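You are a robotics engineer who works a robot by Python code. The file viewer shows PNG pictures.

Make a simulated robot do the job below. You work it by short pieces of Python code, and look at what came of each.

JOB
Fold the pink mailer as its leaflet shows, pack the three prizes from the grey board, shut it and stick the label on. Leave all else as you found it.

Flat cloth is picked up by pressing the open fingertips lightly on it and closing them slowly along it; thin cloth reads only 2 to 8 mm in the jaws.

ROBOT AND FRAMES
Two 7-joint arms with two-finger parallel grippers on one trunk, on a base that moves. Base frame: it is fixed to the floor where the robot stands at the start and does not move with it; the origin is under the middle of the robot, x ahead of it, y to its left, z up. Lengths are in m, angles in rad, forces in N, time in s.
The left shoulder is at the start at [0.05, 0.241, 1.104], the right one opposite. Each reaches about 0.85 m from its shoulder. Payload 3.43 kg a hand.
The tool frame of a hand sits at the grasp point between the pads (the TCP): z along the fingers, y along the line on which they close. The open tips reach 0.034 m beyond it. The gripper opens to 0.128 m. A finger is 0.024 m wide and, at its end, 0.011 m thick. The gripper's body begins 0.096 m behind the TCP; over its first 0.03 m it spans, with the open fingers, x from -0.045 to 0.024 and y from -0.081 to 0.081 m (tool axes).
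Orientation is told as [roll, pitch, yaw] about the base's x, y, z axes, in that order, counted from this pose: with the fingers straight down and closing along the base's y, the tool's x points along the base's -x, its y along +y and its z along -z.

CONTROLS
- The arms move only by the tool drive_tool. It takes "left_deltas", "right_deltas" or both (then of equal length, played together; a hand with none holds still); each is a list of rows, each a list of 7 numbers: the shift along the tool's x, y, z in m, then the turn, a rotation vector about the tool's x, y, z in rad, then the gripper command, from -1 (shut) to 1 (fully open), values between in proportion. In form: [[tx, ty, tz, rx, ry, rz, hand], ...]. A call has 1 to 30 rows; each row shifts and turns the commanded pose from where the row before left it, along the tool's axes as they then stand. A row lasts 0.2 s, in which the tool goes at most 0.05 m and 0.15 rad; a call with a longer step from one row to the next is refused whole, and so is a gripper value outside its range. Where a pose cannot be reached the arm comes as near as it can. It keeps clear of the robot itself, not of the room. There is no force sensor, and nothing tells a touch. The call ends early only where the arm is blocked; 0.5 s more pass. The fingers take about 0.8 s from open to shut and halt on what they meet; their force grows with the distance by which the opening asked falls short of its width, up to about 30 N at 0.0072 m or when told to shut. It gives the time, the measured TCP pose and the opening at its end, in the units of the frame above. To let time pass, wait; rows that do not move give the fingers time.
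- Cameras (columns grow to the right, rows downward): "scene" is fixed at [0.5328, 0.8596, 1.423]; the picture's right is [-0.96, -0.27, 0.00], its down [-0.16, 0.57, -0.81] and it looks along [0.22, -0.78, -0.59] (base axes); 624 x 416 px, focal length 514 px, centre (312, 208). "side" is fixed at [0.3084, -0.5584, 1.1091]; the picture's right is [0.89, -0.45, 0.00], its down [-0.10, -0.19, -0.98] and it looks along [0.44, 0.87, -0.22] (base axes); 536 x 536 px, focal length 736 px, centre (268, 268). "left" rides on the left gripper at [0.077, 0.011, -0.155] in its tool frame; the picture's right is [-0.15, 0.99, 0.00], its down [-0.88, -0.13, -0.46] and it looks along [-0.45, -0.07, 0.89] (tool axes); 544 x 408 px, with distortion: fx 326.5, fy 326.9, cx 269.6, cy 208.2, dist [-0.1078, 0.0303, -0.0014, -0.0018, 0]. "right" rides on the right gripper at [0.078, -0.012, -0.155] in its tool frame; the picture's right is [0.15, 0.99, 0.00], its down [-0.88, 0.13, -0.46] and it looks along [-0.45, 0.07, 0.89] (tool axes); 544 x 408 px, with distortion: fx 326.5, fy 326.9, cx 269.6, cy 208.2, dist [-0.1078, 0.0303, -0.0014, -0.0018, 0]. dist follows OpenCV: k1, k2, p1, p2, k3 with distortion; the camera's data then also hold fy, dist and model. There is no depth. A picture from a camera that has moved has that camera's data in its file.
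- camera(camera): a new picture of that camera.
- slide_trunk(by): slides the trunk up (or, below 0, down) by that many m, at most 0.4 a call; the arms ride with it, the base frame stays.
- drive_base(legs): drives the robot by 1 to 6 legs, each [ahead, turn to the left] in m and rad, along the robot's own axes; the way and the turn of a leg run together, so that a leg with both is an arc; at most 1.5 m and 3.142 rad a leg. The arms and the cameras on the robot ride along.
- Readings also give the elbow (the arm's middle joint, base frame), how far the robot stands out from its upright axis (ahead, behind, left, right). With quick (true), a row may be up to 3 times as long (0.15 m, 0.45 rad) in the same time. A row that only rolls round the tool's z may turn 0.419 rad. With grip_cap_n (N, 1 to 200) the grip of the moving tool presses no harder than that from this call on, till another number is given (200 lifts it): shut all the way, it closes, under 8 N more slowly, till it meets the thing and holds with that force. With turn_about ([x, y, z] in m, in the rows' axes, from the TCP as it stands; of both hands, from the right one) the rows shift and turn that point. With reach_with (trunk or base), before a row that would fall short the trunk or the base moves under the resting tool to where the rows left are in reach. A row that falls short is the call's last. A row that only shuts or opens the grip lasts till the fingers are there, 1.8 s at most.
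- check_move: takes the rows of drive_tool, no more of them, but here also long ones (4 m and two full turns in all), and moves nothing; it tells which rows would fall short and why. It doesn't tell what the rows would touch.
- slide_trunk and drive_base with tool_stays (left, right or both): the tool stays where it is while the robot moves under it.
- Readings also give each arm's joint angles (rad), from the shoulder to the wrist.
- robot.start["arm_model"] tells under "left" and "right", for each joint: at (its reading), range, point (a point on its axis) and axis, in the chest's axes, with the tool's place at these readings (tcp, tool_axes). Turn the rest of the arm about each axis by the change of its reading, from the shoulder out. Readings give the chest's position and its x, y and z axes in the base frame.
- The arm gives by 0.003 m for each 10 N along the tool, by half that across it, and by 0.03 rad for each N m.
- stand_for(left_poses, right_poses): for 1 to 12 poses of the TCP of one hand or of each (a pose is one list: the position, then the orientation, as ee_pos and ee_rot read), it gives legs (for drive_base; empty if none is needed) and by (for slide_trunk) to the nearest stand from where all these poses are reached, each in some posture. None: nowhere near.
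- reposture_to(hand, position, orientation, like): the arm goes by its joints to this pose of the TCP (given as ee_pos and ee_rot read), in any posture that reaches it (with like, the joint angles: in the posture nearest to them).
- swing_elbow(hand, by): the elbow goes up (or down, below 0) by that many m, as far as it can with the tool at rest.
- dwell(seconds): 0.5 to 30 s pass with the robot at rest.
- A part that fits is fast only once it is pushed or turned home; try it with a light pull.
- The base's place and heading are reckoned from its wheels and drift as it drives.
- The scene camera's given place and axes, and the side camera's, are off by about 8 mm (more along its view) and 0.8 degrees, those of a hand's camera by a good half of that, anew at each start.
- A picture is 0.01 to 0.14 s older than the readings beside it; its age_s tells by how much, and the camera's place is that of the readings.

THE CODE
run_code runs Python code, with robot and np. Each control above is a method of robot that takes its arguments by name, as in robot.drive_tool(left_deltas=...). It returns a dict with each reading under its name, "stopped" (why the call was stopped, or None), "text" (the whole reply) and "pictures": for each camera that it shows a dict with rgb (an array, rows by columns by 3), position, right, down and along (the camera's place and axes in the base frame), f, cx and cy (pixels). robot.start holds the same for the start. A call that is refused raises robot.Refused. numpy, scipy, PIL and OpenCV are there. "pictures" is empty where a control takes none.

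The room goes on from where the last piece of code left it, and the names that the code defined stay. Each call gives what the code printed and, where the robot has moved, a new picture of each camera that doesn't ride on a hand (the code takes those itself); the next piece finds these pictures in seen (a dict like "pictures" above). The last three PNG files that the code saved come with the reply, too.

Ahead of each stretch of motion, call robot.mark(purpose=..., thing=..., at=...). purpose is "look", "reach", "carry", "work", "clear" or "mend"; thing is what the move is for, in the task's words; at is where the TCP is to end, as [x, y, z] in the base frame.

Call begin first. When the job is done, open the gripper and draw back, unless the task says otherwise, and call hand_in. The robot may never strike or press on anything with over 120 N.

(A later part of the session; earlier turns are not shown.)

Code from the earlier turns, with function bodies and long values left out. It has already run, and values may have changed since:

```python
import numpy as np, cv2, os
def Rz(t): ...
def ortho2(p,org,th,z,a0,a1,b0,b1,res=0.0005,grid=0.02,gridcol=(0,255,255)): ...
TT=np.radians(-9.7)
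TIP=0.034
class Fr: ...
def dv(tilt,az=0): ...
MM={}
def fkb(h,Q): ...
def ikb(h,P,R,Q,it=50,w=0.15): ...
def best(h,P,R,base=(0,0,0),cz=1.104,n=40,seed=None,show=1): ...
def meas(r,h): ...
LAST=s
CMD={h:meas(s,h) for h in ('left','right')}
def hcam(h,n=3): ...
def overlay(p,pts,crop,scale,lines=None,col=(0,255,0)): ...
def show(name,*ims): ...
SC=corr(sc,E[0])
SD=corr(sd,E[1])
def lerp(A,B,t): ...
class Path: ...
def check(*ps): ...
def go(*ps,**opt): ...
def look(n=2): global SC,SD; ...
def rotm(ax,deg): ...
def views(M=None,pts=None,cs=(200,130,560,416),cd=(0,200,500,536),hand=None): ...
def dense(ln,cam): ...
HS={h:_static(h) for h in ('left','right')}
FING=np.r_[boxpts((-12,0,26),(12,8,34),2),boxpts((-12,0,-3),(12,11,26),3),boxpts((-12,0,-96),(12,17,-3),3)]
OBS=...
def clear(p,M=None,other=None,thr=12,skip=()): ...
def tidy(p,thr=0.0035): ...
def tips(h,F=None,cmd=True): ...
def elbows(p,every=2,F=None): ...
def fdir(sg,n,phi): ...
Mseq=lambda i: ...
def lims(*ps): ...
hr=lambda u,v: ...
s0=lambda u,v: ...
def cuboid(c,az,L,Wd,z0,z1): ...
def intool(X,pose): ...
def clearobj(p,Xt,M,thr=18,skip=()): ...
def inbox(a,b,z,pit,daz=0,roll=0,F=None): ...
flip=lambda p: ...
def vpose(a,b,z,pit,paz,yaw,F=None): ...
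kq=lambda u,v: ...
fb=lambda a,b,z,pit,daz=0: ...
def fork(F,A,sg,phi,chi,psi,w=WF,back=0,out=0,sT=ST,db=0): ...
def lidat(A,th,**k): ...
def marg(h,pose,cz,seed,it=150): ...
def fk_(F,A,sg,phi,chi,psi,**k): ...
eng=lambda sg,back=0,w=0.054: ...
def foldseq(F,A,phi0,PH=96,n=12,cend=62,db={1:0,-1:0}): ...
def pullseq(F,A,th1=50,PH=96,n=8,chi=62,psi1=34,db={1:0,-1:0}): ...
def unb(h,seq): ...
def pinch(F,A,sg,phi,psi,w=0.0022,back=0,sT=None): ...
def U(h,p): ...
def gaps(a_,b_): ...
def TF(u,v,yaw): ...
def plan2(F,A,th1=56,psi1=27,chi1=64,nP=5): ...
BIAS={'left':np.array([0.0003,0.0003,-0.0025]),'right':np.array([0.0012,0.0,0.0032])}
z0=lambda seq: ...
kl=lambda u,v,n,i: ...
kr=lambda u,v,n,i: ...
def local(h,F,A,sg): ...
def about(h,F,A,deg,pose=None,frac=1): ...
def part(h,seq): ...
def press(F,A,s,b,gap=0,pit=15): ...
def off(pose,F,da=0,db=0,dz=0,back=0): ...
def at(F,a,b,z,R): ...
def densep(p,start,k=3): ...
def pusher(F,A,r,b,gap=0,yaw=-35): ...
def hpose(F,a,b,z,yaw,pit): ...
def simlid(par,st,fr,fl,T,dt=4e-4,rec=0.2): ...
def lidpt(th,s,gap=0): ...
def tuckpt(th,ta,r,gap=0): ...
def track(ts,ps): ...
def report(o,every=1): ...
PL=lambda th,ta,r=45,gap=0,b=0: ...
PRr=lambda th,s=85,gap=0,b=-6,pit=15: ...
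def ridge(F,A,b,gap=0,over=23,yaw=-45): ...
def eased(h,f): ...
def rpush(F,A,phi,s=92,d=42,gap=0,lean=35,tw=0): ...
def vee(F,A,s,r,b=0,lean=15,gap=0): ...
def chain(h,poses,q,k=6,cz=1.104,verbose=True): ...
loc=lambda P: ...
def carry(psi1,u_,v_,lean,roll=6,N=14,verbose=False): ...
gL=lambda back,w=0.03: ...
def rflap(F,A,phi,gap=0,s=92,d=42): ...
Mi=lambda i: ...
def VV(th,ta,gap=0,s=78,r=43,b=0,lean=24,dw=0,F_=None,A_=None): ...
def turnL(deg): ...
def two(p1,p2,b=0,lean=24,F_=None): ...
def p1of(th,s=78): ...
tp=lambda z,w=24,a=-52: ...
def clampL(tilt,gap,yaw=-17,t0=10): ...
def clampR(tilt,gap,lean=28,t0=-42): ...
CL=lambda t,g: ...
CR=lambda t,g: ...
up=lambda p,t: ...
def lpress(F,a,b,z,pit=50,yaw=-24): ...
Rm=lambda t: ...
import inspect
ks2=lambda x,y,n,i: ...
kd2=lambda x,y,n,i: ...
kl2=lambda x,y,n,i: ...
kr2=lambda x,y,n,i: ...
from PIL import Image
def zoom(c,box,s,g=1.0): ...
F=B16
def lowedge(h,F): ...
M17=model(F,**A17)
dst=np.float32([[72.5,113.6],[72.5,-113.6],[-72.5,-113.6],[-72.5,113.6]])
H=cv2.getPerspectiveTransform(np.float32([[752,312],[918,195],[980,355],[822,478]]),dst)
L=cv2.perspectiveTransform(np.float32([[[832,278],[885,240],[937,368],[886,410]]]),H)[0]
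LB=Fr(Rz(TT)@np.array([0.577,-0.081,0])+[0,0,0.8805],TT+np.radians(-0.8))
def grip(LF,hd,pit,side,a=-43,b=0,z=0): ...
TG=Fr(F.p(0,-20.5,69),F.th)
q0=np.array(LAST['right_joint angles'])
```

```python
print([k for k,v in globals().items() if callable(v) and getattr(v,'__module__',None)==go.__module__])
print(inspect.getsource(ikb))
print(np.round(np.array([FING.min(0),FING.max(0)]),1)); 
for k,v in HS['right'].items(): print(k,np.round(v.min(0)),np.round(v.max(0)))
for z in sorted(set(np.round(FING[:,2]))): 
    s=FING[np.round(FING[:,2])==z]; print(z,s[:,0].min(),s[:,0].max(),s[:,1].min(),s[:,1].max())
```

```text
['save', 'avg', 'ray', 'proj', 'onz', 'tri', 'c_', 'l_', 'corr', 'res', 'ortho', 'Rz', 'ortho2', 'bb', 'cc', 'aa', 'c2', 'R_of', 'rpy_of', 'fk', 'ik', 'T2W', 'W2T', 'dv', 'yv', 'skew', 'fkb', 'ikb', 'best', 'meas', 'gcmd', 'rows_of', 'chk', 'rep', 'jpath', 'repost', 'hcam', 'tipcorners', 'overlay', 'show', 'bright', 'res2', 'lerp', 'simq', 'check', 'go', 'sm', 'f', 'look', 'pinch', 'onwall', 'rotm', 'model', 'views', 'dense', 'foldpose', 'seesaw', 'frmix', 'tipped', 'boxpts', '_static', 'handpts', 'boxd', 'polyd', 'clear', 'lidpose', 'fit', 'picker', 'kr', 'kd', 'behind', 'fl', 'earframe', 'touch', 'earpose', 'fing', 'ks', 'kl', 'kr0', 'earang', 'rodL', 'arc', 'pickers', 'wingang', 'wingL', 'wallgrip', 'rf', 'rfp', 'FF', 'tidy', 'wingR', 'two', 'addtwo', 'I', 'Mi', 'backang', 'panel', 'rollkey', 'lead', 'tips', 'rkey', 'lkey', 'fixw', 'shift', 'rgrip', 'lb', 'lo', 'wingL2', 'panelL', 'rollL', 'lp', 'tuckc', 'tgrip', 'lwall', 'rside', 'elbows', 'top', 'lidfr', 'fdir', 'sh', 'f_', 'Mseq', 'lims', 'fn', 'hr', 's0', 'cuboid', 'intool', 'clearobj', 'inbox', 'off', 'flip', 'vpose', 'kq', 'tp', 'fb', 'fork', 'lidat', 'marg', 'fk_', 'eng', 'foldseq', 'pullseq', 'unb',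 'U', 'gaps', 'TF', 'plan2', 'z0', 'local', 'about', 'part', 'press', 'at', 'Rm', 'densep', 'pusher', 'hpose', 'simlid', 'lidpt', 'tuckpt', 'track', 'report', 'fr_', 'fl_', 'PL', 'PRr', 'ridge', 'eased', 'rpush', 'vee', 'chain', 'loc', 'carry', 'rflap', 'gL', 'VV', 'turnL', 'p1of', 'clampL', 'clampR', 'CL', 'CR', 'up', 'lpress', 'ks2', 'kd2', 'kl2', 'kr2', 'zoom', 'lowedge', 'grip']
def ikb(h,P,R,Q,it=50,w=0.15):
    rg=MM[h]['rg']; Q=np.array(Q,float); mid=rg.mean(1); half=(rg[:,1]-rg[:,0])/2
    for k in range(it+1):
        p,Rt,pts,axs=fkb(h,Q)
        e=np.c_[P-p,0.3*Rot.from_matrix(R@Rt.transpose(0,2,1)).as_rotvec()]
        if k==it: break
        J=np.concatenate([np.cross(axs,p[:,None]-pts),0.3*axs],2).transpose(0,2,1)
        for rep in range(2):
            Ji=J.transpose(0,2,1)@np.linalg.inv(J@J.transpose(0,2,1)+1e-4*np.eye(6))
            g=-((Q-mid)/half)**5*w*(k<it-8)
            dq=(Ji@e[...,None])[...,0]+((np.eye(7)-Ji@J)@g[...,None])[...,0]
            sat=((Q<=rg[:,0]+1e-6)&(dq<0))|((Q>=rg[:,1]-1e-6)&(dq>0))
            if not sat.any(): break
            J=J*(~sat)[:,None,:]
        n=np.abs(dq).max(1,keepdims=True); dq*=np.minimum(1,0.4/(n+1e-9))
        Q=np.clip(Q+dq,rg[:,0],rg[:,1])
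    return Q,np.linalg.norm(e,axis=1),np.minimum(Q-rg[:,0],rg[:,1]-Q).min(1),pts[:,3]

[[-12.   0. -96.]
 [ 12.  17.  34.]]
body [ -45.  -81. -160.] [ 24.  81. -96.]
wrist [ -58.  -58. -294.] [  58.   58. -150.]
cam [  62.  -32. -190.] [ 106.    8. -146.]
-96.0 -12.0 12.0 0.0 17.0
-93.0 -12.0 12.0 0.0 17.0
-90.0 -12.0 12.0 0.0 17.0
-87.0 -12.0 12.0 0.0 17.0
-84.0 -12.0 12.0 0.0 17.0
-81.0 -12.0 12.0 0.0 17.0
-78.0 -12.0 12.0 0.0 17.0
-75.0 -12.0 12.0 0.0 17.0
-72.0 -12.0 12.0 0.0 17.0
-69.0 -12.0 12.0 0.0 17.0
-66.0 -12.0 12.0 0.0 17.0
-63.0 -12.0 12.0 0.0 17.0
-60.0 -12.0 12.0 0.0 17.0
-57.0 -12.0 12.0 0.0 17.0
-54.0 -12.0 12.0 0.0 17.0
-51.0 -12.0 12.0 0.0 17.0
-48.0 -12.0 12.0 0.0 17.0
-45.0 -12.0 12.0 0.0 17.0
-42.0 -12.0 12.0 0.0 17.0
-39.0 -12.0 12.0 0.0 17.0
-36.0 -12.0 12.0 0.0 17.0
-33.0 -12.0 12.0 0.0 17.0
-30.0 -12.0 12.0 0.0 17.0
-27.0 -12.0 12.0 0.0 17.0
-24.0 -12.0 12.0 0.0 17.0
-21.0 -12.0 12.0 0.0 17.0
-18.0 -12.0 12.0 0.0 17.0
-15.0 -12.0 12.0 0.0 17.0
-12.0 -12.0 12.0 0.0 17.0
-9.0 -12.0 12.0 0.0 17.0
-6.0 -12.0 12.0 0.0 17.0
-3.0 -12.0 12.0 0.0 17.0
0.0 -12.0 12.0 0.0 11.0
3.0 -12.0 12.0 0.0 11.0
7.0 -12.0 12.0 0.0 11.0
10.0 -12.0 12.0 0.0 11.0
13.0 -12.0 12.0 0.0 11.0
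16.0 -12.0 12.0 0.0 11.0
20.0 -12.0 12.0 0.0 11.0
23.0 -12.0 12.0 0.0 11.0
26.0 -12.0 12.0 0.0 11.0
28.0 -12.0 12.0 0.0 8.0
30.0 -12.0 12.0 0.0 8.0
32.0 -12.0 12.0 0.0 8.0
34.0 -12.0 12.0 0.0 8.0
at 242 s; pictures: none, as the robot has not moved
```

```python
cz=np.array([0,0,1.1015])
def qof(h,pose,seed):
    Q,e,m,el=ikb(h,pose[0]-cz,pose[1],[seed],it=30,w=0.02); return Q[0],e[0],m[0],el[0]+cz
def jseq(h,qa,qb,w,n=20):
    Q=np.array([qa+(qb-qa)*t for t in np.linspace(0,1,n+1)]); p,Rt,pts,axs=fkb(h,Q)
    return [(p[i]+cz,Rt[i],w) for i in range(n+1)],pts+cz
Mb={k:M17[k] for k in ('lid','oL','oR','front','back')}
cur=CMD['right']
HD=15
pre=grip(LB,HD,8,-1,a=-95,b=-10,z=20)
qb,e,m,el=qof('right',pre,[0.8,0.9,-1.6,2.25,-0.9,-1.35,0.2]); print(np.round(qb,2),e,m,el)
for (da,db,dz) in ((0,0,0),(-20,-20,40),(-30,-30,80),(-30,-40,120)):
    S1=(cur[0]+F.R@np.array([da,db,dz])/1000,cur[1])
    qa,e,m,el=qof('right',S1,q0); print((da,db,dz),np.round(qa,2),round(e,4),round(m,2))
    sq,pts=jseq('right',qa,qb,0.024)
    print(np.round([F.inv(P+TIP*R[:,2]) for P,R,w in sq[::2]]).astype(int).tolist())
    clear(part('right',sq),Mb,None,thr=25)
```

```text
[ 0.72  0.99 -1.58  2.51 -0.73 -1.46  0.06] 0.0024485232536988043 0.0 [ 0.1736 -0.4893  0.9613]
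(0, 0, 0) [ 1.09  0.89 -1.33  2.21 -2.43  0.99 -0.2 ] 0.0 0.31
[[-45, -137, 35], [-112, -81, 39], [-172, -42, 67], [-212, -18, 112], [-226, -12, 163], [-214, -21, 206], [-182, -44, 231], [-140, -79, 231], [-100, -124, 204], [-75, -179, 156], [-72, -241, 97]]
   right ('f+', 'label') [(0, 24)]
   right ('f+', 'oR') [(0, 13), (1, -1), (2, 21)]
   right ('f-', 'table') [(0, 20), (1, 19), (2, 25)]
   right ('f-', 'board') [(0, 22)]
   right ('f-', 'oR') [(0, 13), (1, 12)]
   right ('f-', 'front') [(0, 17), (1, 14)]
   right ('f+', 'lid') [(1, 7)]
   right ('f+', 'front') [(1, -1), (2, 17)]
   right ('f+', 'otherhand') [(6, 42), (7, 33), (8, 24), (9, 15), (10, 18), (11, 21), (12, 25), (13, 31), (14, 45)]
   right ('f-', 'otherhand') [(8, 44), (9, 33), (10, 33), (11, 34), (12, 35), (13, 39)]
(-20, -20, 40) [ 1.17  0.98 -1.29  2.33 -2.31  1.05 -0.2 ] 0.0 0.18
[[-65, -157, 75], [-130, -99, 74], [-187, -58, 98], [-226, -32, 140], [-238, -23, 187], [-224, -29, 226], [-189, -49, 248], [-144, -82, 244], [-102, -126, 213], [-75, -180, 161], [-72, -241, 97]]
   right ('f+', 'oR') [(1, 20)]
   right ('f+', 'front') [(1, 21)]
   right ('f+', 'otherhand') [(5, 45), (6, 40), (7, 35), (8, 29), (9, 28), (10, 29), (11, 31), (12, 33), (13, 39)]
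   right ('f-', 'otherhand') [(12, 50), (13, 49)]
(-30, -30, 80) [ 1.26  1.03 -1.23  2.38 -2.17  1.11 -0.21] 0.0 0.13
[[-75, -167, 115], [-137, -108, 110], [-192, -65, 129], [-229, -38, 166], [-240, -28, 209], [-225, -33, 245], [-189, -51, 263], [-144, -83, 255], [-101, -126, 220], [-74, -179, 164], [-72, -241, 97]]
   right ('f+', 'otherhand') [(4, 48), (5, 40), (6, 37), (7, 34), (8, 35), (9, 36), (10, 37), (11, 37), (12, 36), (13, 44)]
(-30, -40, 120) [ 1.36  1.06 -1.18  2.38 -2.    1.15 -0.25] 0.0 0.13
[[-75, -177, 155], [-132, -117, 146], [-184, -72, 161], [-218, -44, 193], [-229, -32, 230], [-214, -36, 262], [-180, -54, 275], [-136, -85, 263], [-96, -127, 225], [-71, -180, 166], [-72, -241, 97]]
   right ('f+', 'otherhand') [(4, 46), (5, 41), (6, 36), (7, 35), (8, 36), (9, 38), (10, 39), (11, 38), (12, 39)]
   right ('f-', 'otherhand') [(6, 50)]
at 242 s; pictures: none, as the robot has not moved
```

```python
ql=np.array(LAST['left_joint angles'])
for HD in (0,-10,-20,-30):
  for side in (1,-1):
    print('HD',HD,'side',side)
    up1=off(CMD['left'],F,dz=35,da=-15)
    pre=grip(LB,HD,3,side,a=-80,b=10,z=0)
    chain('left',[CMD['left'],up1,pre,grip(LB,HD,3,side),grip(LB,HD,3,side,z=25),grip(TG,HD,9,side,z=30),grip(TG,HD,9,side,z=15),grip(TG,HD,9,side,a=-85,z=15)],ql,k=10,cz=1.1015)
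```

```text
HD 0 side 1
   q [ 1.74  0.85 -1.69  2.17  1.13 -1.03  0.92] margin 0.35 err 0.000 min|j6| 0.80 dq 0.06 elbow [0.27 0.46 1.14] wrist [0.36 0.18 1.12]
   q [ 1.48 -0.36 -2.21  1.69  0.08 -1.86  0.63] margin 0.04 err 0.000 min|j6| 1.15 dq 0.18 elbow [0.33 0.12 1.06] wrist [ 0.21 -0.1   0.89]
   q [ 0.97 -0.15 -1.76  1.56 -0.54 -1.61  0.08] margin 0.08 err 0.000 min|j6| 1.61 dq 0.09 elbow [0.3  0.17 0.93] wrist [ 0.25 -0.12  0.89]
   q [ 0.72 -0.14 -1.48  1.62 -0.77 -1.46 -0.21] margin 0.25 err 0.000 min|j6| 1.46 dq 0.04 elbow [0.25 0.18 0.87] wrist [ 0.25 -0.12  0.92]
   q [ 0.5   0.46 -1.17  2.23 -0.63 -1.34 -0.41] margin 0.28 err 0.000 min|j6| 1.34 dq 0.08 elbow [0.19 0.36 0.85] wrist [0.26 0.08 0.94]
   q [ 0.38  0.43 -1.09  2.2  -0.69 -1.25 -0.45] margin 0.29 err 0.000 min|j6| 1.25 dq 0.01 elbow [0.17 0.35 0.84] wrist [0.26 0.08 0.93]
   q [ 0.21  0.42 -1.07  2.31 -0.8  -1.24 -0.52] margin 0.21 err 0.000 min|j6| 1.24 dq 0.02 elbow [0.12 0.35 0.82] wrist [0.21 0.09 0.93]
HD 0 side -1
   q [ 1.74  0.85 -1.69  2.17  1.13 -1.03  0.92] margin 0.35 err 0.000 min|j6| 0.80 dq 0.06 elbow [0.27 0.46 1.14] wrist [0.36 0.18 1.12]
   q [ 0.34 -0.13 -1.3   1.69 -1.09 -1.25  2.78] margin 0.21 err 0.000 min|j6| 1.00 dq 0.27 elbow [0.16 0.18 0.82] wrist [ 0.21 -0.1   0.89]
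   q [ 0.24 -0.26 -1.11  1.56 -1.19 -1.03  2.72] margin 0.14 err 0.000 min|j6| 1.03 dq 0.04 elbow [0.13 0.14 0.82] wrist [ 0.25 -0.12  0.89]
   q [ 0.25 -0.28 -1.09  1.62 -1.15 -1.05  2.63] margin 0.12 err 0.000 min|j6| 1.03 dq 0.01 elbow [0.13 0.14 0.82] wrist [ 0.25 -0.12  0.92]
   q [ 0.02  0.12 -0.72  2.23 -0.69 -0.97  2.23] margin 0.17 err 0.000 min|j6| 0.97 dq 0.08 elbow [0.07 0.26 0.79] wrist [0.26 0.08 0.94]
   q [-0.08  0.03 -0.64  2.2  -0.71 -0.84  2.15] margin 0.29 err 0.000 min|j6| 0.84 dq 0.02 elbow [0.04 0.24 0.79] wrist [0.26 0.08 0.93]
   q [-0.24  0.03 -0.67  2.31 -0.78 -0.8   2.12] margin 0.21 err 0.000 min|j6| 0.80 dq 0.02 elbow [-0.01  0.24  0.8 ] wrist [0.21 0.09 0.93]
HD -10 side 1
   q [ 1.74  0.85 -1.69  2.17  1.13 -1.03  0.92] margin 0.35 err 0.000 min|j6| 0.80 dq 0.06 elbow [0.27 0.46 1.14] wrist [0.36 0.18 1.12]
   q [ 1.43 -0.18 -2.18  1.83 -0.17 -1.72  0.55] margin 0.22 err 0.000 min|j6| 1.13 dq 0.19 elbow [0.35 0.17 1.05] wrist [ 0.23 -0.06  0.89]
   q [ 0.99 -0.   -1.75  1.7  -0.56 -1.42  0.08] margin 0.26 err 0.000 min|j6| 1.42 dq 0.07 elbow [0.31 0.22 0.93] wrist [ 0.26 -0.07  0.89]
   q [ 0.8   0.01 -1.52  1.75 -0.67 -1.31 -0.17] margin 0.40 err 0.000 min|j6| 1.31 dq 0.03 elbow [0.27 0.22 0.89] wrist [ 0.26 -0.07  0.92]
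   q [ 0.65  0.67 -1.27  2.28 -0.49 -1.16 -0.24] margin 0.23 err 0.000 min|j6| 1.16 dq 0.07 elbow [0.21 0.42 0.9 ] wrist [0.27 0.13 0.94]
   q [ 0.55  0.66 -1.22  2.25 -0.54 -1.1  -0.27] margin 0.24 err 0.000 min|j6| 1.10 dq 0.01 elbow [0.19 0.42 0.89] wrist [0.27 0.13 0.93]
   q [ 0.41  0.68 -1.19  2.36 -0.63 -1.13 -0.32] margin 0.15 err 0.000 min|j6| 1.10 dq 0.02 elbow [0.16 0.42 0.87] wrist [0.22 0.13 0.93]
HD -10 side -1
   q [ 1.74  0.85 -1.69  2.17  1.13 -1.03  0.92] margin 0.35 err 0.000 min|j6| 0.80 dq 0.06 elbow [0.27 0.46 1.14] wrist [0.36 0.18 1.12]
   q [ 0.28 -0.02 -1.21  1.83 -0.99 -1.01  2.68] margin 0.23 err 0.000 min|j6| 0.96 dq 0.24 elbow [0.14 0.22 0.81] wrist [ 0.23 -0.06  0.89]
   q [ 0.14 -0.19 -0.98  1.7  -1.04 -0.75  2.53] margin 0.21 err 0.000 min|j6| 0.75 dq 0.04 elbow [0.1  0.17 0.81] wrist [ 0.26 -0.07  0.89]
   q [ 0.15 -0.22 -0.97  1.75 -0.98 -0.78  2.42] margin 0.18 err 0.000 min|j6| 0.75 dq 0.02 elbow [0.11 0.16 0.81] wrist [ 0.26 -0.07  0.92]
   q [ 0.    0.23 -0.6   2.28 -0.35 -0.83  2.08] margin 0.23 err 0.000 min|j6| 0.79 dq 0.07 elbow [0.07 0.3  0.8 ] wrist [0.27 0.13 0.94]
   q [-0.09  0.14 -0.53  2.25 -0.32 -0.73  1.95] margin 0.24 err 0.000 min|j6| 0.73 dq 0.02 elbow [0.04 0.27 0.79] wrist [0.27 0.13 0.93]
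   q [-0.25  0.12 -0.53  2.36 -0.36 -0.7   1.89] margin 0.15 err 0.000 min|j6| 0.70 dq 0.02 elbow [-0.01  0.27  0.8 ] wrist [0.22 0.13 0.93]
HD -20 side 1
   q [ 1.74  0.85 -1.69  2.17  1.13 -1.03  0.92] margin 0.35 err 0.000 min|j6| 0.80 dq 0.06 elbow [0.27 0.46 1.14] wrist [0.36 0.18 1.12]
   q [ 1.37  0.02 -2.14  1.91 -0.39 -1.5   0.46] margin 0.24 err 0.000 min|j6| 1.10 dq 0.21 elbow [0.35 0.23 1.03] wrist [ 0.25 -0.02  0.89]
   q [ 1.02  0.14 -1.75  1.79 -0.58 -1.2   0.11] margin 0.45 err 0.000 min|j6| 1.20 dq 0.06 elbow [0.31 0.26 0.94] wrist [ 0.28 -0.03  0.89]
   q [ 0.88  0.15 -1.55  1.84 -0.59 -1.12 -0.11] margin 0.54 err 0.000 min|j6| 1.12 dq 0.03 elbow [0.29 0.27 0.9 ] wrist [ 0.28 -0.03  0.92]
   q [ 0.78  0.85 -1.36  2.28 -0.44 -0.89 -0.09] margin 0.24 err 0.000 min|j6| 0.89 dq 0.07 elbow [0.21 0.46 0.95] wrist [0.28 0.17 0.94]
   q [ 0.68  0.83 -1.3   2.24 -0.49 -0.84 -0.11] margin 0.24 err 0.000 min|j6| 0.84 dq 0.01 elbow [0.19 0.46 0.93] wrist [0.28 0.17 0.93]
   q [ 0.55  0.88 -1.27  2.36 -0.57 -0.89 -0.14] margin 0.15 err 0.000 min|j6| 0.85 dq 0.01 elbow [0.17 0.47 0.92] wrist [0.24 0.18 0.93]
HD -20 side -1
   q [ 1.74  0.85 -1.69  2.17  1.13 -1.03  0.92] margin 0.35 err 0.000 min|j6| 0.80 dq 0.06 elbow [0.27 0.46 1.14] wrist [0.36 0.18 1.12]
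   q [ 0.22  0.06 -1.08  1.91 -0.79 -0.74  2.51] margin 0.27 err 0.000 min|j6| 0.74 dq 0.25 elbow [0.13 0.24 0.8 ] wrist [ 0.25 -0.02  0.89]
   q [ 0.11 -0.13 -0.86  1.79 -0.69 -0.55  2.22] margin 0.27 err 0.000 min|j6| 0.55 dq 0.05 elbow [0.1  0.19 0.8 ] wrist [ 0.28 -0.03  0.89]
   q [ 0.13 -0.15 -0.86  1.84 -0.61 -0.61  2.13] margin 0.25 err 0.000 min|j6| 0.55 dq 0.02 elbow [0.1  0.18 0.8 ] wrist [ 0.28 -0.03  0.92]
   q [ 0.04  0.38 -0.51  2.28  0.01 -0.7   1.96] margin 0.24 err 0.000 min|j6| 0.63 dq 0.07 elbow [0.08 0.35 0.81] wrist [0.28 0.17 0.94]
   q [-0.04  0.29 -0.45  2.24  0.08 -0.65  1.8 ] margin 0.24 err 0.000 min|j6| 0.65 dq 0.02 elbow [0.06 0.32 0.8 ] wrist [0.28 0.17 0.93]
   q [-0.21  0.27 -0.41  2.36  0.08 -0.64  1.72] margin 0.15 err 0.000 min|j6| 0.64 dq 0.02 elbow [0.01 0.32 0.8 ] wrist [0.24 0.18 0.93]
HD -30 side 1
   q [ 1.74  0.85 -1.69  2.17  1.13 -1.03  0.92] margin 0.35 err 0.000 min|j6| 0.80 dq 0.06 elbow [0.27 0.46 1.14] wrist [0.36 0.18 1.12]
   q [ 1.32  0.21 -2.07  1.95 -0.57 -1.2   0.43] margin 0.22 err 0.000 min|j6| 1.08 dq 0.22 elbow [0.34 0.29 1.02] wrist [0.27 0.02 0.89]
   q [ 1.05  0.26 -1.74  1.82 -0.62 -0.94  0.17] margin 0.54 err 0.000 min|j6| 0.94 dq 0.05 elbow [0.31 0.3  0.95] wrist [0.31 0.01 0.89]
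   q [ 0.95  0.28 -1.57  1.87 -0.55 -0.88 -0.03] margin 0.64 err 0.000 min|j6| 0.88 dq 0.02 elbow [0.3  0.31 0.92] wrist [0.31 0.01 0.92]
   q [ 0.85  0.97 -1.39  2.22 -0.48 -0.57  0.05] margin 0.30 err 0.000 min|j6| 0.57 dq 0.07 elbow [0.2  0.49 0.98] wrist [0.31 0.21 0.94]
   q [ 0.75  0.95 -1.32  2.18 -0.51 -0.54  0.03] margin 0.30 err 0.000 min|j6| 0.54 dq 0.01 elbow [0.19 0.48 0.96] wrist [0.31 0.21 0.92]
   q [ 0.62  1.01 -1.28  2.31 -0.58 -0.58  0.01] margin 0.20 err 0.000 min|j6| 0.54 dq 0.01 elbow [0.16 0.49 0.96] wrist [0.27 0.22 0.92]
HD -30 side -1
   q [ 1.74  0.85 -1.69  2.17  1.13 -1.03  0.92] margin 0.35 err 0.000 min|j6| 0.80 dq 0.06 elbow [0.27 0.46 1.14] wrist [0.36 0.18 1.12]
   q [ 0.22  0.15 -0.98  1.95 -0.46 -0.54  2.28] margin 0.31 err 0.000 min|j6| 0.54 dq 0.19 elbow [0.13 0.27 0.8 ] wrist [0.27 0.02 0.89]
   q [ 0.2   0.   -0.84  1.82 -0.26 -0.46  1.99] margin 0.40 err 0.000 min|j6| 0.46 dq 0.05 elbow [0.13 0.23 0.8 ] wrist [0.31 0.01 0.89]
   q [ 0.21 -0.03 -0.82  1.87 -0.19 -0.53  1.89] margin 0.37 err 0.000 min|j6| 0.47 dq 0.02 elbow [0.13 0.22 0.8 ] wrist [0.31 0.01 0.92]
   q [ 0.11  0.57 -0.5   2.22  0.4  -0.54  1.84] margin 0.30 err 0.000 min|j6| 0.54 dq 0.07 elbow [0.1  0.4  0.84] wrist [0.31 0.21 0.94]
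   q [ 0.05  0.51 -0.45  2.19  0.47 -0.52  1.69] margin 0.30 err 0.000 min|j6| 0.52 dq 0.02 elbow [0.08 0.38 0.83] wrist [0.31 0.21 0.92]
   q [-0.12  0.49 -0.38  2.31  0.47 -0.53  1.62] margin 0.20 err 0.000 min|j6| 0.52 dq 0.02 elbow [0.04 0.38 0.82] wrist [0.27 0.22 0.92]
at 242 s; pictures: none, as the robot has not moved
```

```python
HD=-20
G=lambda LF,a=-44,b=0,z=0,pit=6:U('left',grip(LF,HD,pit,1,a=a,b=b,z=z))
def rpress(a,b,z,w=0.0,lean=28,F_=None):
    h_=max(w,0.001)*500; P,R,_=two((a+h_,z),(a-h_,z),b,lean,F_ or F); return (P,R)
Rh=rpress(42,-45,69+75)
print(np.round(Rh[1],2),np.round(CMD['right'][1],2))
R0_=CMD['right']
pr=Path('right').thru([off(R0_,F,db=-6,dz=45),lerp(off(R0_,F,db=-6,dz=100),Rh,0.25),Rh],ws=[0.024,0.012,0.0],step=0.04)
L0_=CMD['left']; Lpre=G(LB,a=-84,b=14.5,z=4)
Lm=lerp(off(L0_,F,dz=45),off(Lpre,F,dz=35,da=-15),0.45); Lm=off(Lm,F,da=-35)
pl=Path('left').to(off(L0_,F,dz=8),n=1).thru([off(L0_,F,dz=40,da=-12),Lm,off(Lpre,F,dz=15,da=-8,db=10),Lpre],ws=[0,0.015,0.04,0.04],step=0.04,rot=0.135)
print(len(pr),len(pl))
clear(pl,Mb,pr,thr=20); clear(pr,Mb,pl,thr=20)
print(np.round([F.inv(P+TIP*R[:,2]) for P,R,w in pl.seq]).astype(int).tolist())
print(np.round([F.inv(P+TIP*R[:,2]) for P,R,w in pr.seq]).astype(int).tolist())
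```

```text
[[ 0.12  0.99  0.06]
 [ 0.87 -0.14  0.47]
 [ 0.47  0.   -0.88]] [[-0.19  0.79  0.58]
 [ 0.89 -0.11  0.44]
 [ 0.41  0.6  -0.68]]
7 15
   left ('f+', 'lid') [(0, 8)]
   left ('f-', 'lid') [(0, 8)]
   left ('f-', 'front') [(0, 19)]
   right ('f-', 'oR') [(0, 17)]
[[-42, 17, 85], [-55, 9, 112], [-63, -9, 116], [-70, -27, 119], [-76, -45, 119], [-80, -62, 119], [-83, -79, 119], [-84, -96, 117], [-84, -113, 116], [-83, -130, 114], [-80, -146, 111], [-77, -163, 108], [-73, -180, 104], [-69, -197, 100], [-60, -217, 85]]
[[-44, -140, 71], [-36, -131, 104], [-22, -114, 128], [-6, -94, 138], [10, -74, 143], [26, -54, 145], [41, -33, 147]]
at 242 s; pictures: none, as the robot has not moved
```

```python
tidy(pl); tidy(pr); lims(pl,pr)
pr2=part('right',pr.seq).until(len(pl))
print(gaps(pl.seq,pr2.seq))
check(pl,pr2)
elbows(pl,2,F); elbows(pr,3,F)
pc=part('left',[pl.cur]).to(G(LB),n=2).to(G(LB,z=28),w=0,n=2).to(G(TG,z=38),n=6).to(G(TG,z=15,pit=8.5),n=2).to(G(TG,a=-85,b=15,z=17,pit=8.5),w=0.006,n=2)
clear(pc,Mb,part('right',[pr.cur]),thr=15)
print(gaps(pc.seq,[pr.cur]*len(pc))); print(gaps(pc.seq[-3:],[(*rpress(42,-20,69),0)]*3))
```

```text
left 15 max step 0.0313 rot 0.1269
right 7 max step 0.0365 rot 0.1191
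[121, 100, 83, 65, 64, 85, 106, 113, 113, 116, 119, 125, 128, 134, 145]
left 15 rows; model: worst margin 0.15 err 0.0000 end q [ 1.48 -0.   -2.17  1.97 -0.27 -1.51  0.53]
right 15 rows; model: worst margin 0.28 err 0.0000 end q [ 1.64  0.22 -1.38  0.97 -1.32  1.4  -0.68]
every row is in reach
0 [-42.  17.  85.] w 0 [ 1.95  0.76 -2.04  2.11  1.09 -0.8   1.05] elbow [0.27 0.44 1.18] cam 1.00 e 0.000
2 [-63.  -9. 116.] w 4 [ 1.94  0.72 -1.92  2.25  0.95 -0.99  1.1 ] elbow [0.28 0.43 1.18] cam 0.99 e 0.000
4 [-76. -45. 119.] w 9 [ 1.87  0.58 -1.9   2.34  0.7  -1.2   1.15] elbow [0.31 0.39 1.17] cam 0.96 e 0.000
6 [-83. -79. 119.] w 14 [ 1.8   0.41 -1.93  2.36  0.49 -1.38  1.12] elbow [0.34 0.35 1.16] cam 0.91 e 0.000
8 [ -84. -113.  116.] w 21 [ 1.75  0.25 -2.    2.33  0.3  -1.52  1.03] elbow [0.35 0.3  1.15] cam 0.86 e 0.000
10 [ -80. -146.  111.] w 27 [ 1.69  0.13 -2.07  2.25  0.11 -1.59  0.9 ] elbow [0.36 0.26 1.13] cam 0.82 e 0.000
12 [ -73. -180.  104.] w 34 [ 1.61  0.05 -2.14  2.14 -0.08 -1.59  0.72] elbow [0.36 0.24 1.1 ] cam 0.80 e 0.000
14 [ -60. -217.   85.] w 40 [ 1.48 -0.   -2.17  1.97 -0.27 -1.51  0.53] elbow [0.36 0.22 1.06] cam 0.79 e 0.000
0 [ -44. -140.   71.] w 24 [ 1.18  0.9  -1.3   2.23 -2.3   1.05 -0.22] elbow [ 0.24 -0.47  1.03] cam 0.13 e 0.000
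3 [ -6. -94. 138.] w 9 [ 1.46  0.63 -1.25  1.8  -1.76  1.25 -0.38] elbow [ 0.31 -0.41  1.08] cam 0.15 e 0.000
6 [ 41. -33. 147.] w 0 [ 1.59  0.21 -1.28  0.97 -1.42  1.45 -0.67] elbow [ 0.36 -0.29  1.11] cam 0.28 e 0.000
   left ('f-', 'label') [(1, 14), (2, 14), (3, -2)]
   left ('f-', 'lid') [(12, 8), (13, 7), (14, 14)]
   left ('f-', 'front') [(12, 6), (13, 8), (14, 12)]
[145, 132, 121, 113, 106, 100, 105, 93, 75, 71, 80, 85, 91, 109, 127]
[64, 84, 105]
at 242 s; pictures: scene, side
```

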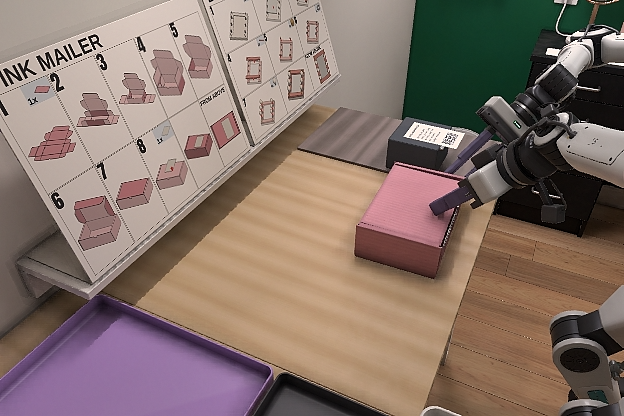

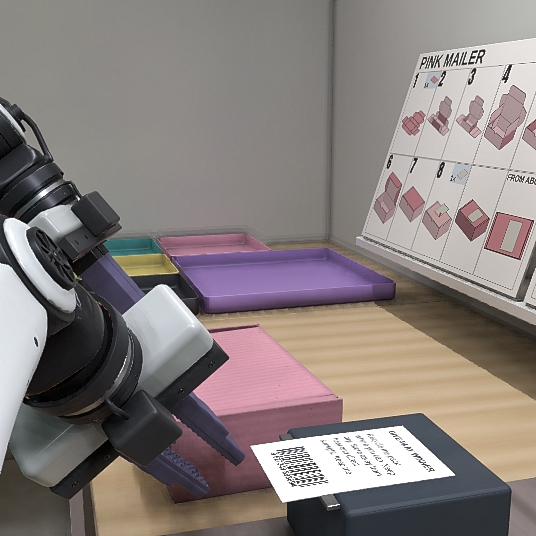

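```python
robot.mark(purpose='reach',thing='label on the dispenser',at=[float(x) for x in Lpre[0]])
go(pl,pr2)
look(); LC=hcam('left'); RC=hcam('right')
def labelpts(LF): return np.array([LF.p(a,b,0) for a,b in ((-58,-39),(-58,39),(58,39),(58,-39),(-58,-39))])
Mv={k:M17[k] for k in ('lid','oL','oR','front')}; Mv['label']=labelpts(LB)
print(tips('left',LB,False))
views(Mv,cs=(330,80,560,300),cd=(100,250,536,536),hand=[LC,RC])
```

```text
left t 245.3 err mm [ 1.8 -0.1 -7.3] rot [ 0.003 -0.006 -0.002] open 0.0395 q [ 1.71 -0.2  -2.37  1.96 -0.09 -1.57  0.84]
right t 245.3 err mm [ 2.2 -2.6  4.4] rot [-0.002 -0.017 -0.005] open 0.0 q [ 1.56  0.21 -1.19  0.99 -1.5   1.48 -0.66]
chest [-0.0005, 0.0012, 1.1006]
(array([-83.7,  15. , -25.1]), array([-78.8,  14.7,  24.7]))
at 245 s; pictures: scene, side, a.png, b.png, c.png
```

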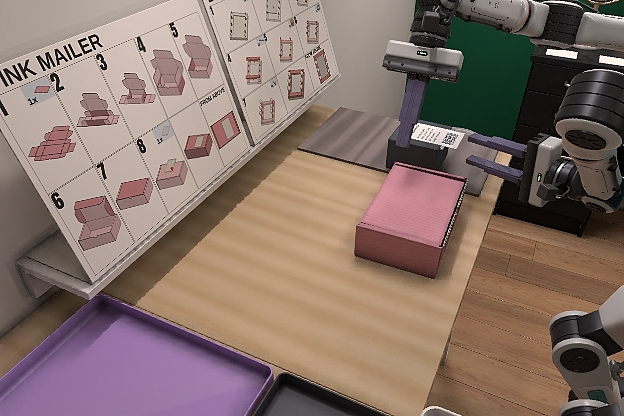

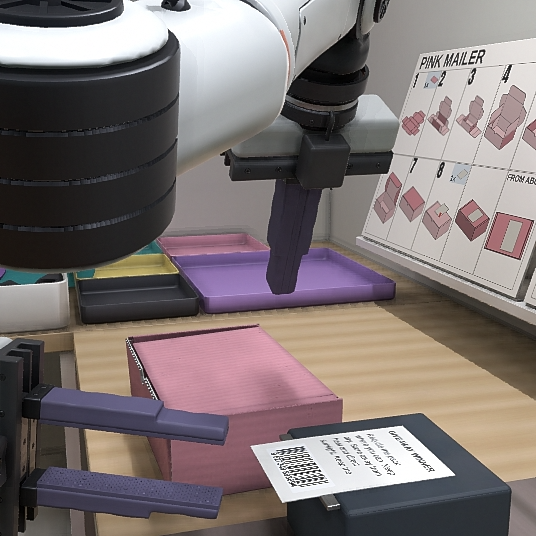

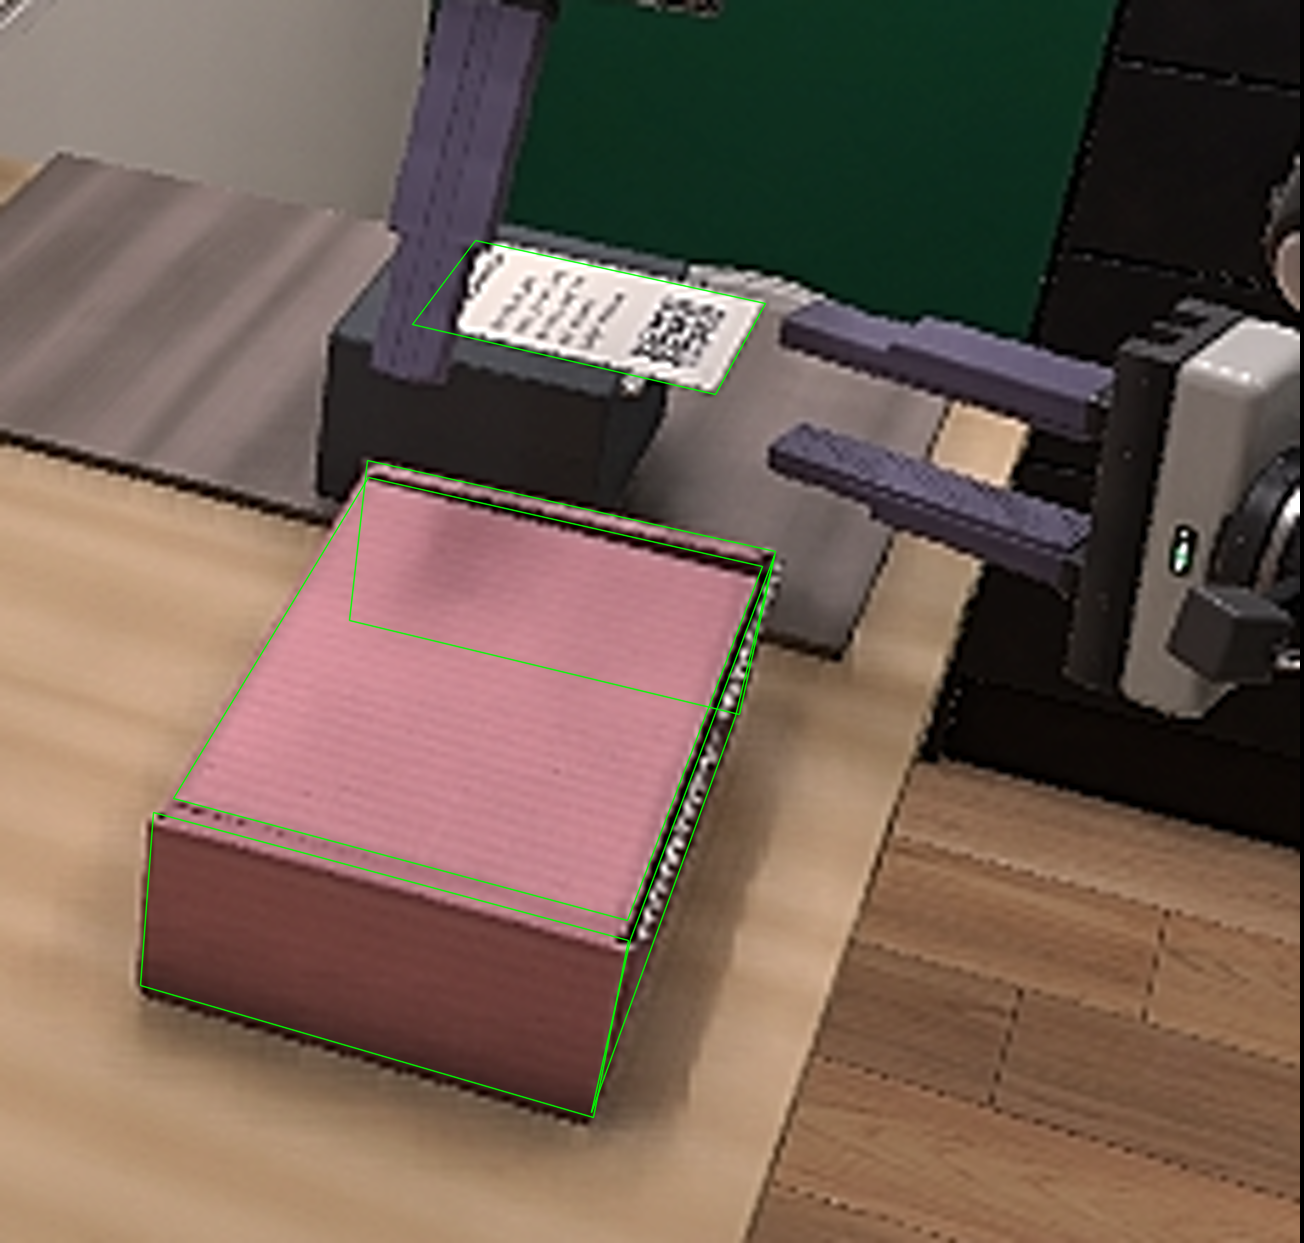

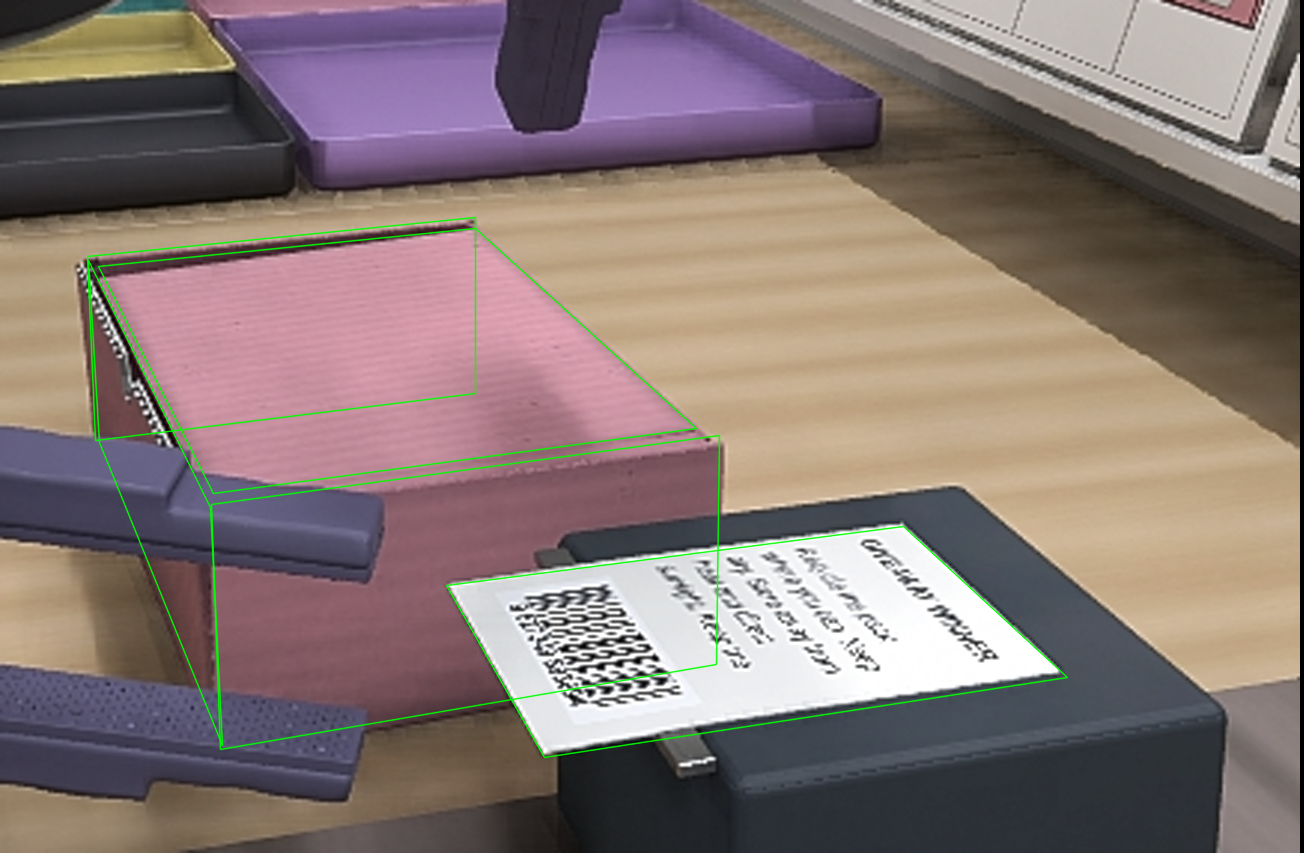

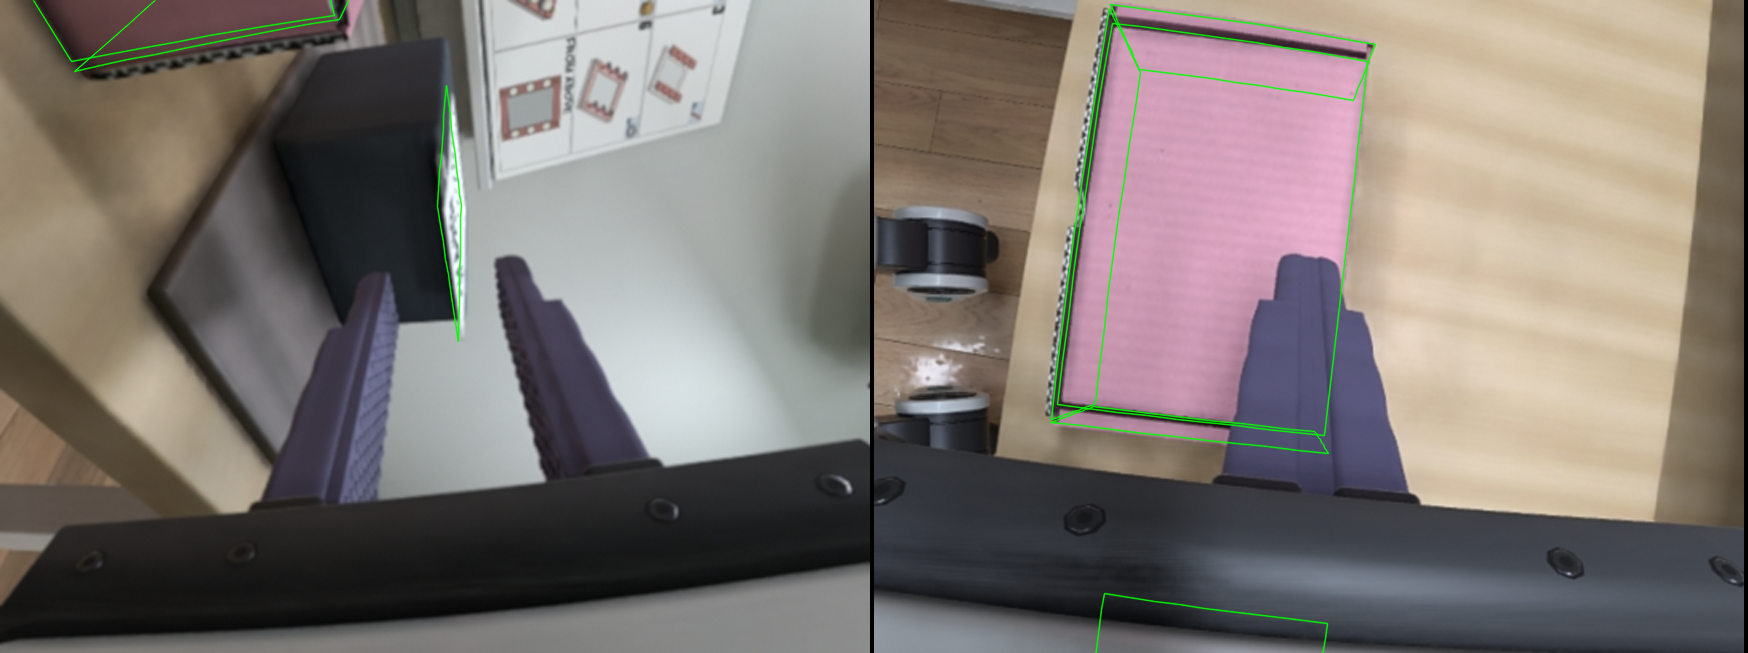

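```python
P,R=meas(LAST,'left')[:2]; w=LAST['left_opening']
tl=[np.array([P+R@np.array([x,s*w/2,z]) for x,z in ((-0.012,0.0),(-0.012,0.034),(0.012,0.034),(0.012,0.0))]) for s in (1,-1)]
ln=tl+[labelpts(LB)]
show('a.png',overlay(LC,None,(215,40,345,230),6,dense(ln,LC)))
show('b.png',overlay(SD,None,(160,390,350,536),7,ln))
show('c.png',overlay(SC,None,(420,110,520,190),12,ln))
```

```text
at 245 s; pictures: a.png, b.png, c.png
```

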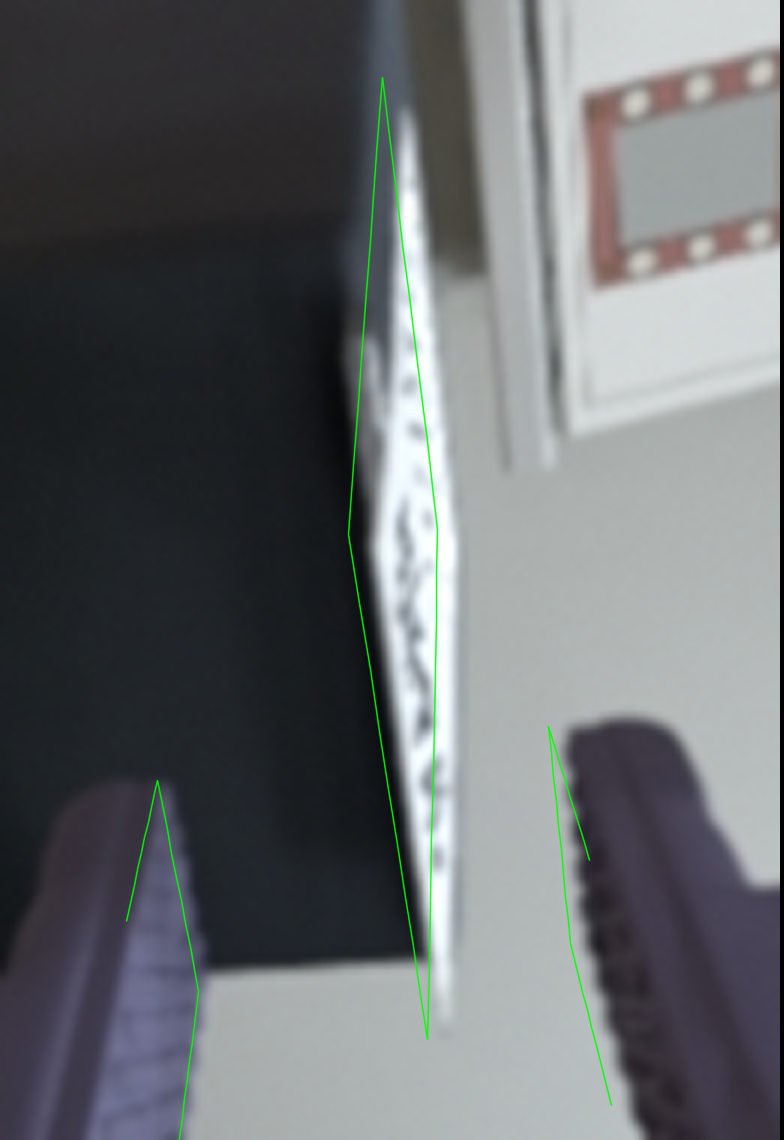

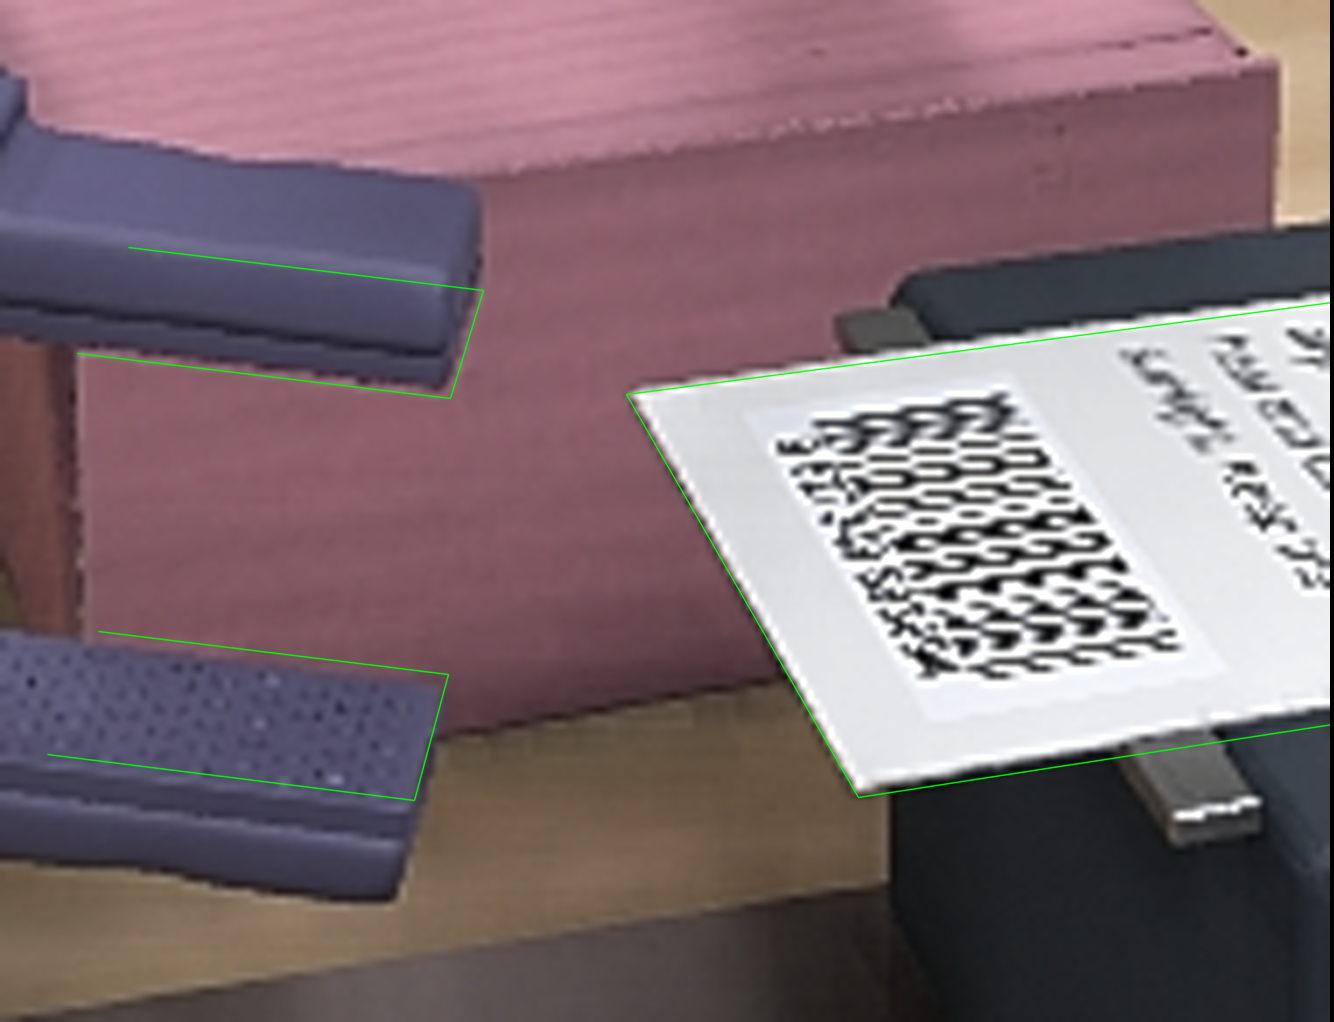

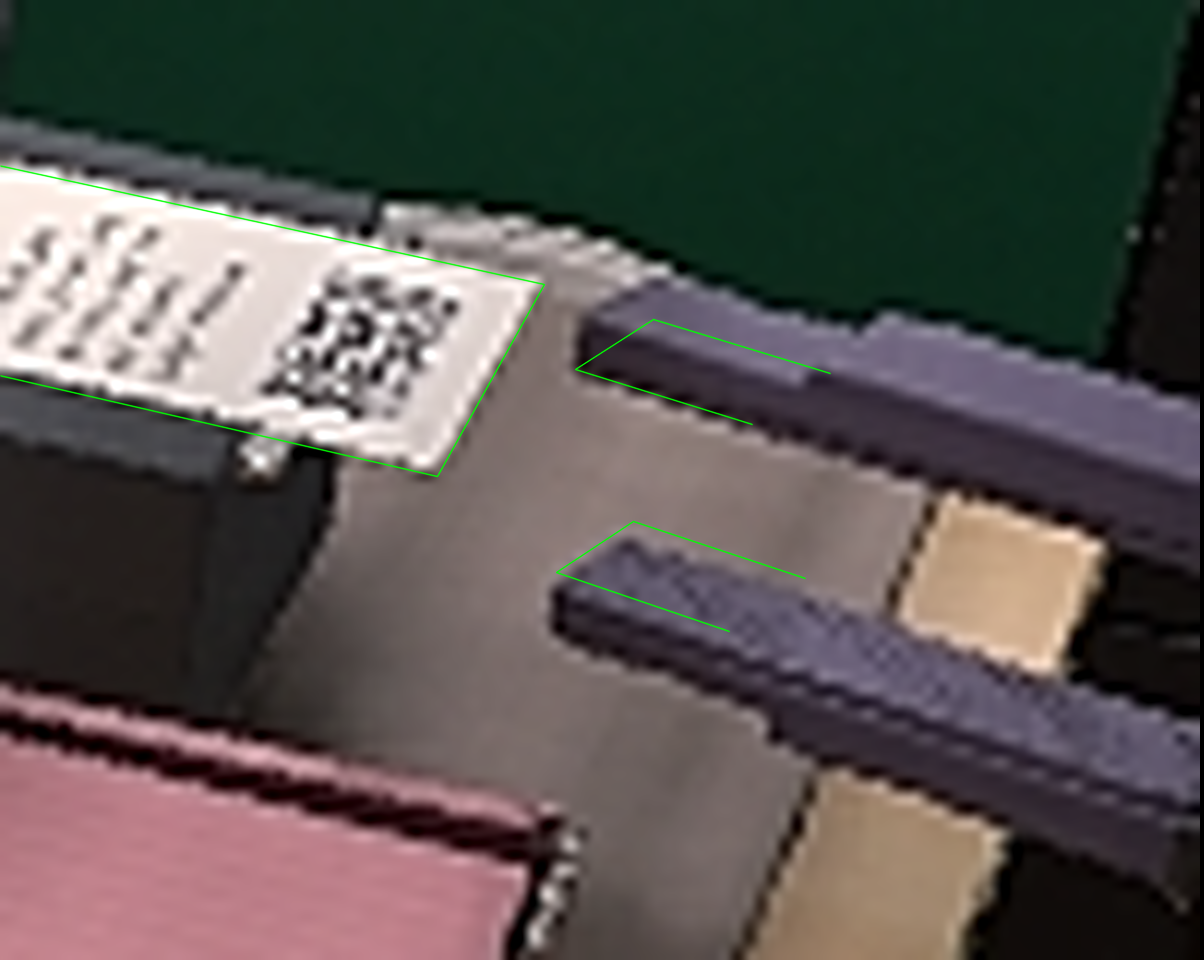

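```python
BIAS['left']=np.array([0.0015,0,-0.0068])
LB=Fr(LB.p(0,0,0.8),LB.th)
g0=G(LB,a=-43.5,z=0.5)
robot.mark(purpose='reach',thing='label on the dispenser',at=[float(x) for x in g0[0]])
pl=Path('left').to(G(LB,a=-58,b=5,z=1),w=0.028,n=1).to(g0,w=0.016,n=2).to(g0,w=0.0,n=1)
lims(pl); clear(pl,Mb,None,thr=8)
go(pl)
look(); LC=hcam('left')
P,R=meas(LAST,'left')[:2]; print('tip',LB.inv(P+TIP*R[:,2]))
ln=[labelpts(LB)]
show('a.png',overlay(LC,None,(200,40,360,260),5,dense(ln,LC)))
show('b.png',overlay(SD,None,(160,380,536,536),3.6,ln))
show('c.png',overlay(SC,None,(380,100,520,190),9,ln))
```

```text
left 4 max step 0.0256 rot 0.0000
   left ('f-', 'label') [(0, 4), (1, 0), (2, -2), (3, -2)]
   left ('f+', 'label') [(3, 5)]
left t 247.0 err mm [ 1.2  0.2 -3.7] rot [ 0.    -0.015  0.004] open 0.0002 q [ 1.59 -0.12 -2.26  1.81 -0.18 -1.43  0.7 ]
right t 247.0 err mm [ 1.9 -2.5  4.8] rot [-0.002 -0.017 -0.005] open 0.0 q [ 1.55  0.21 -1.19  0.99 -1.51  1.48 -0.66]
chest [-0.001, -0.0007, 1.1049]
tip [-43.7523   0.2782   3.9876]
at 247 s; pictures: scene, side, a.png, b.png, c.png
```

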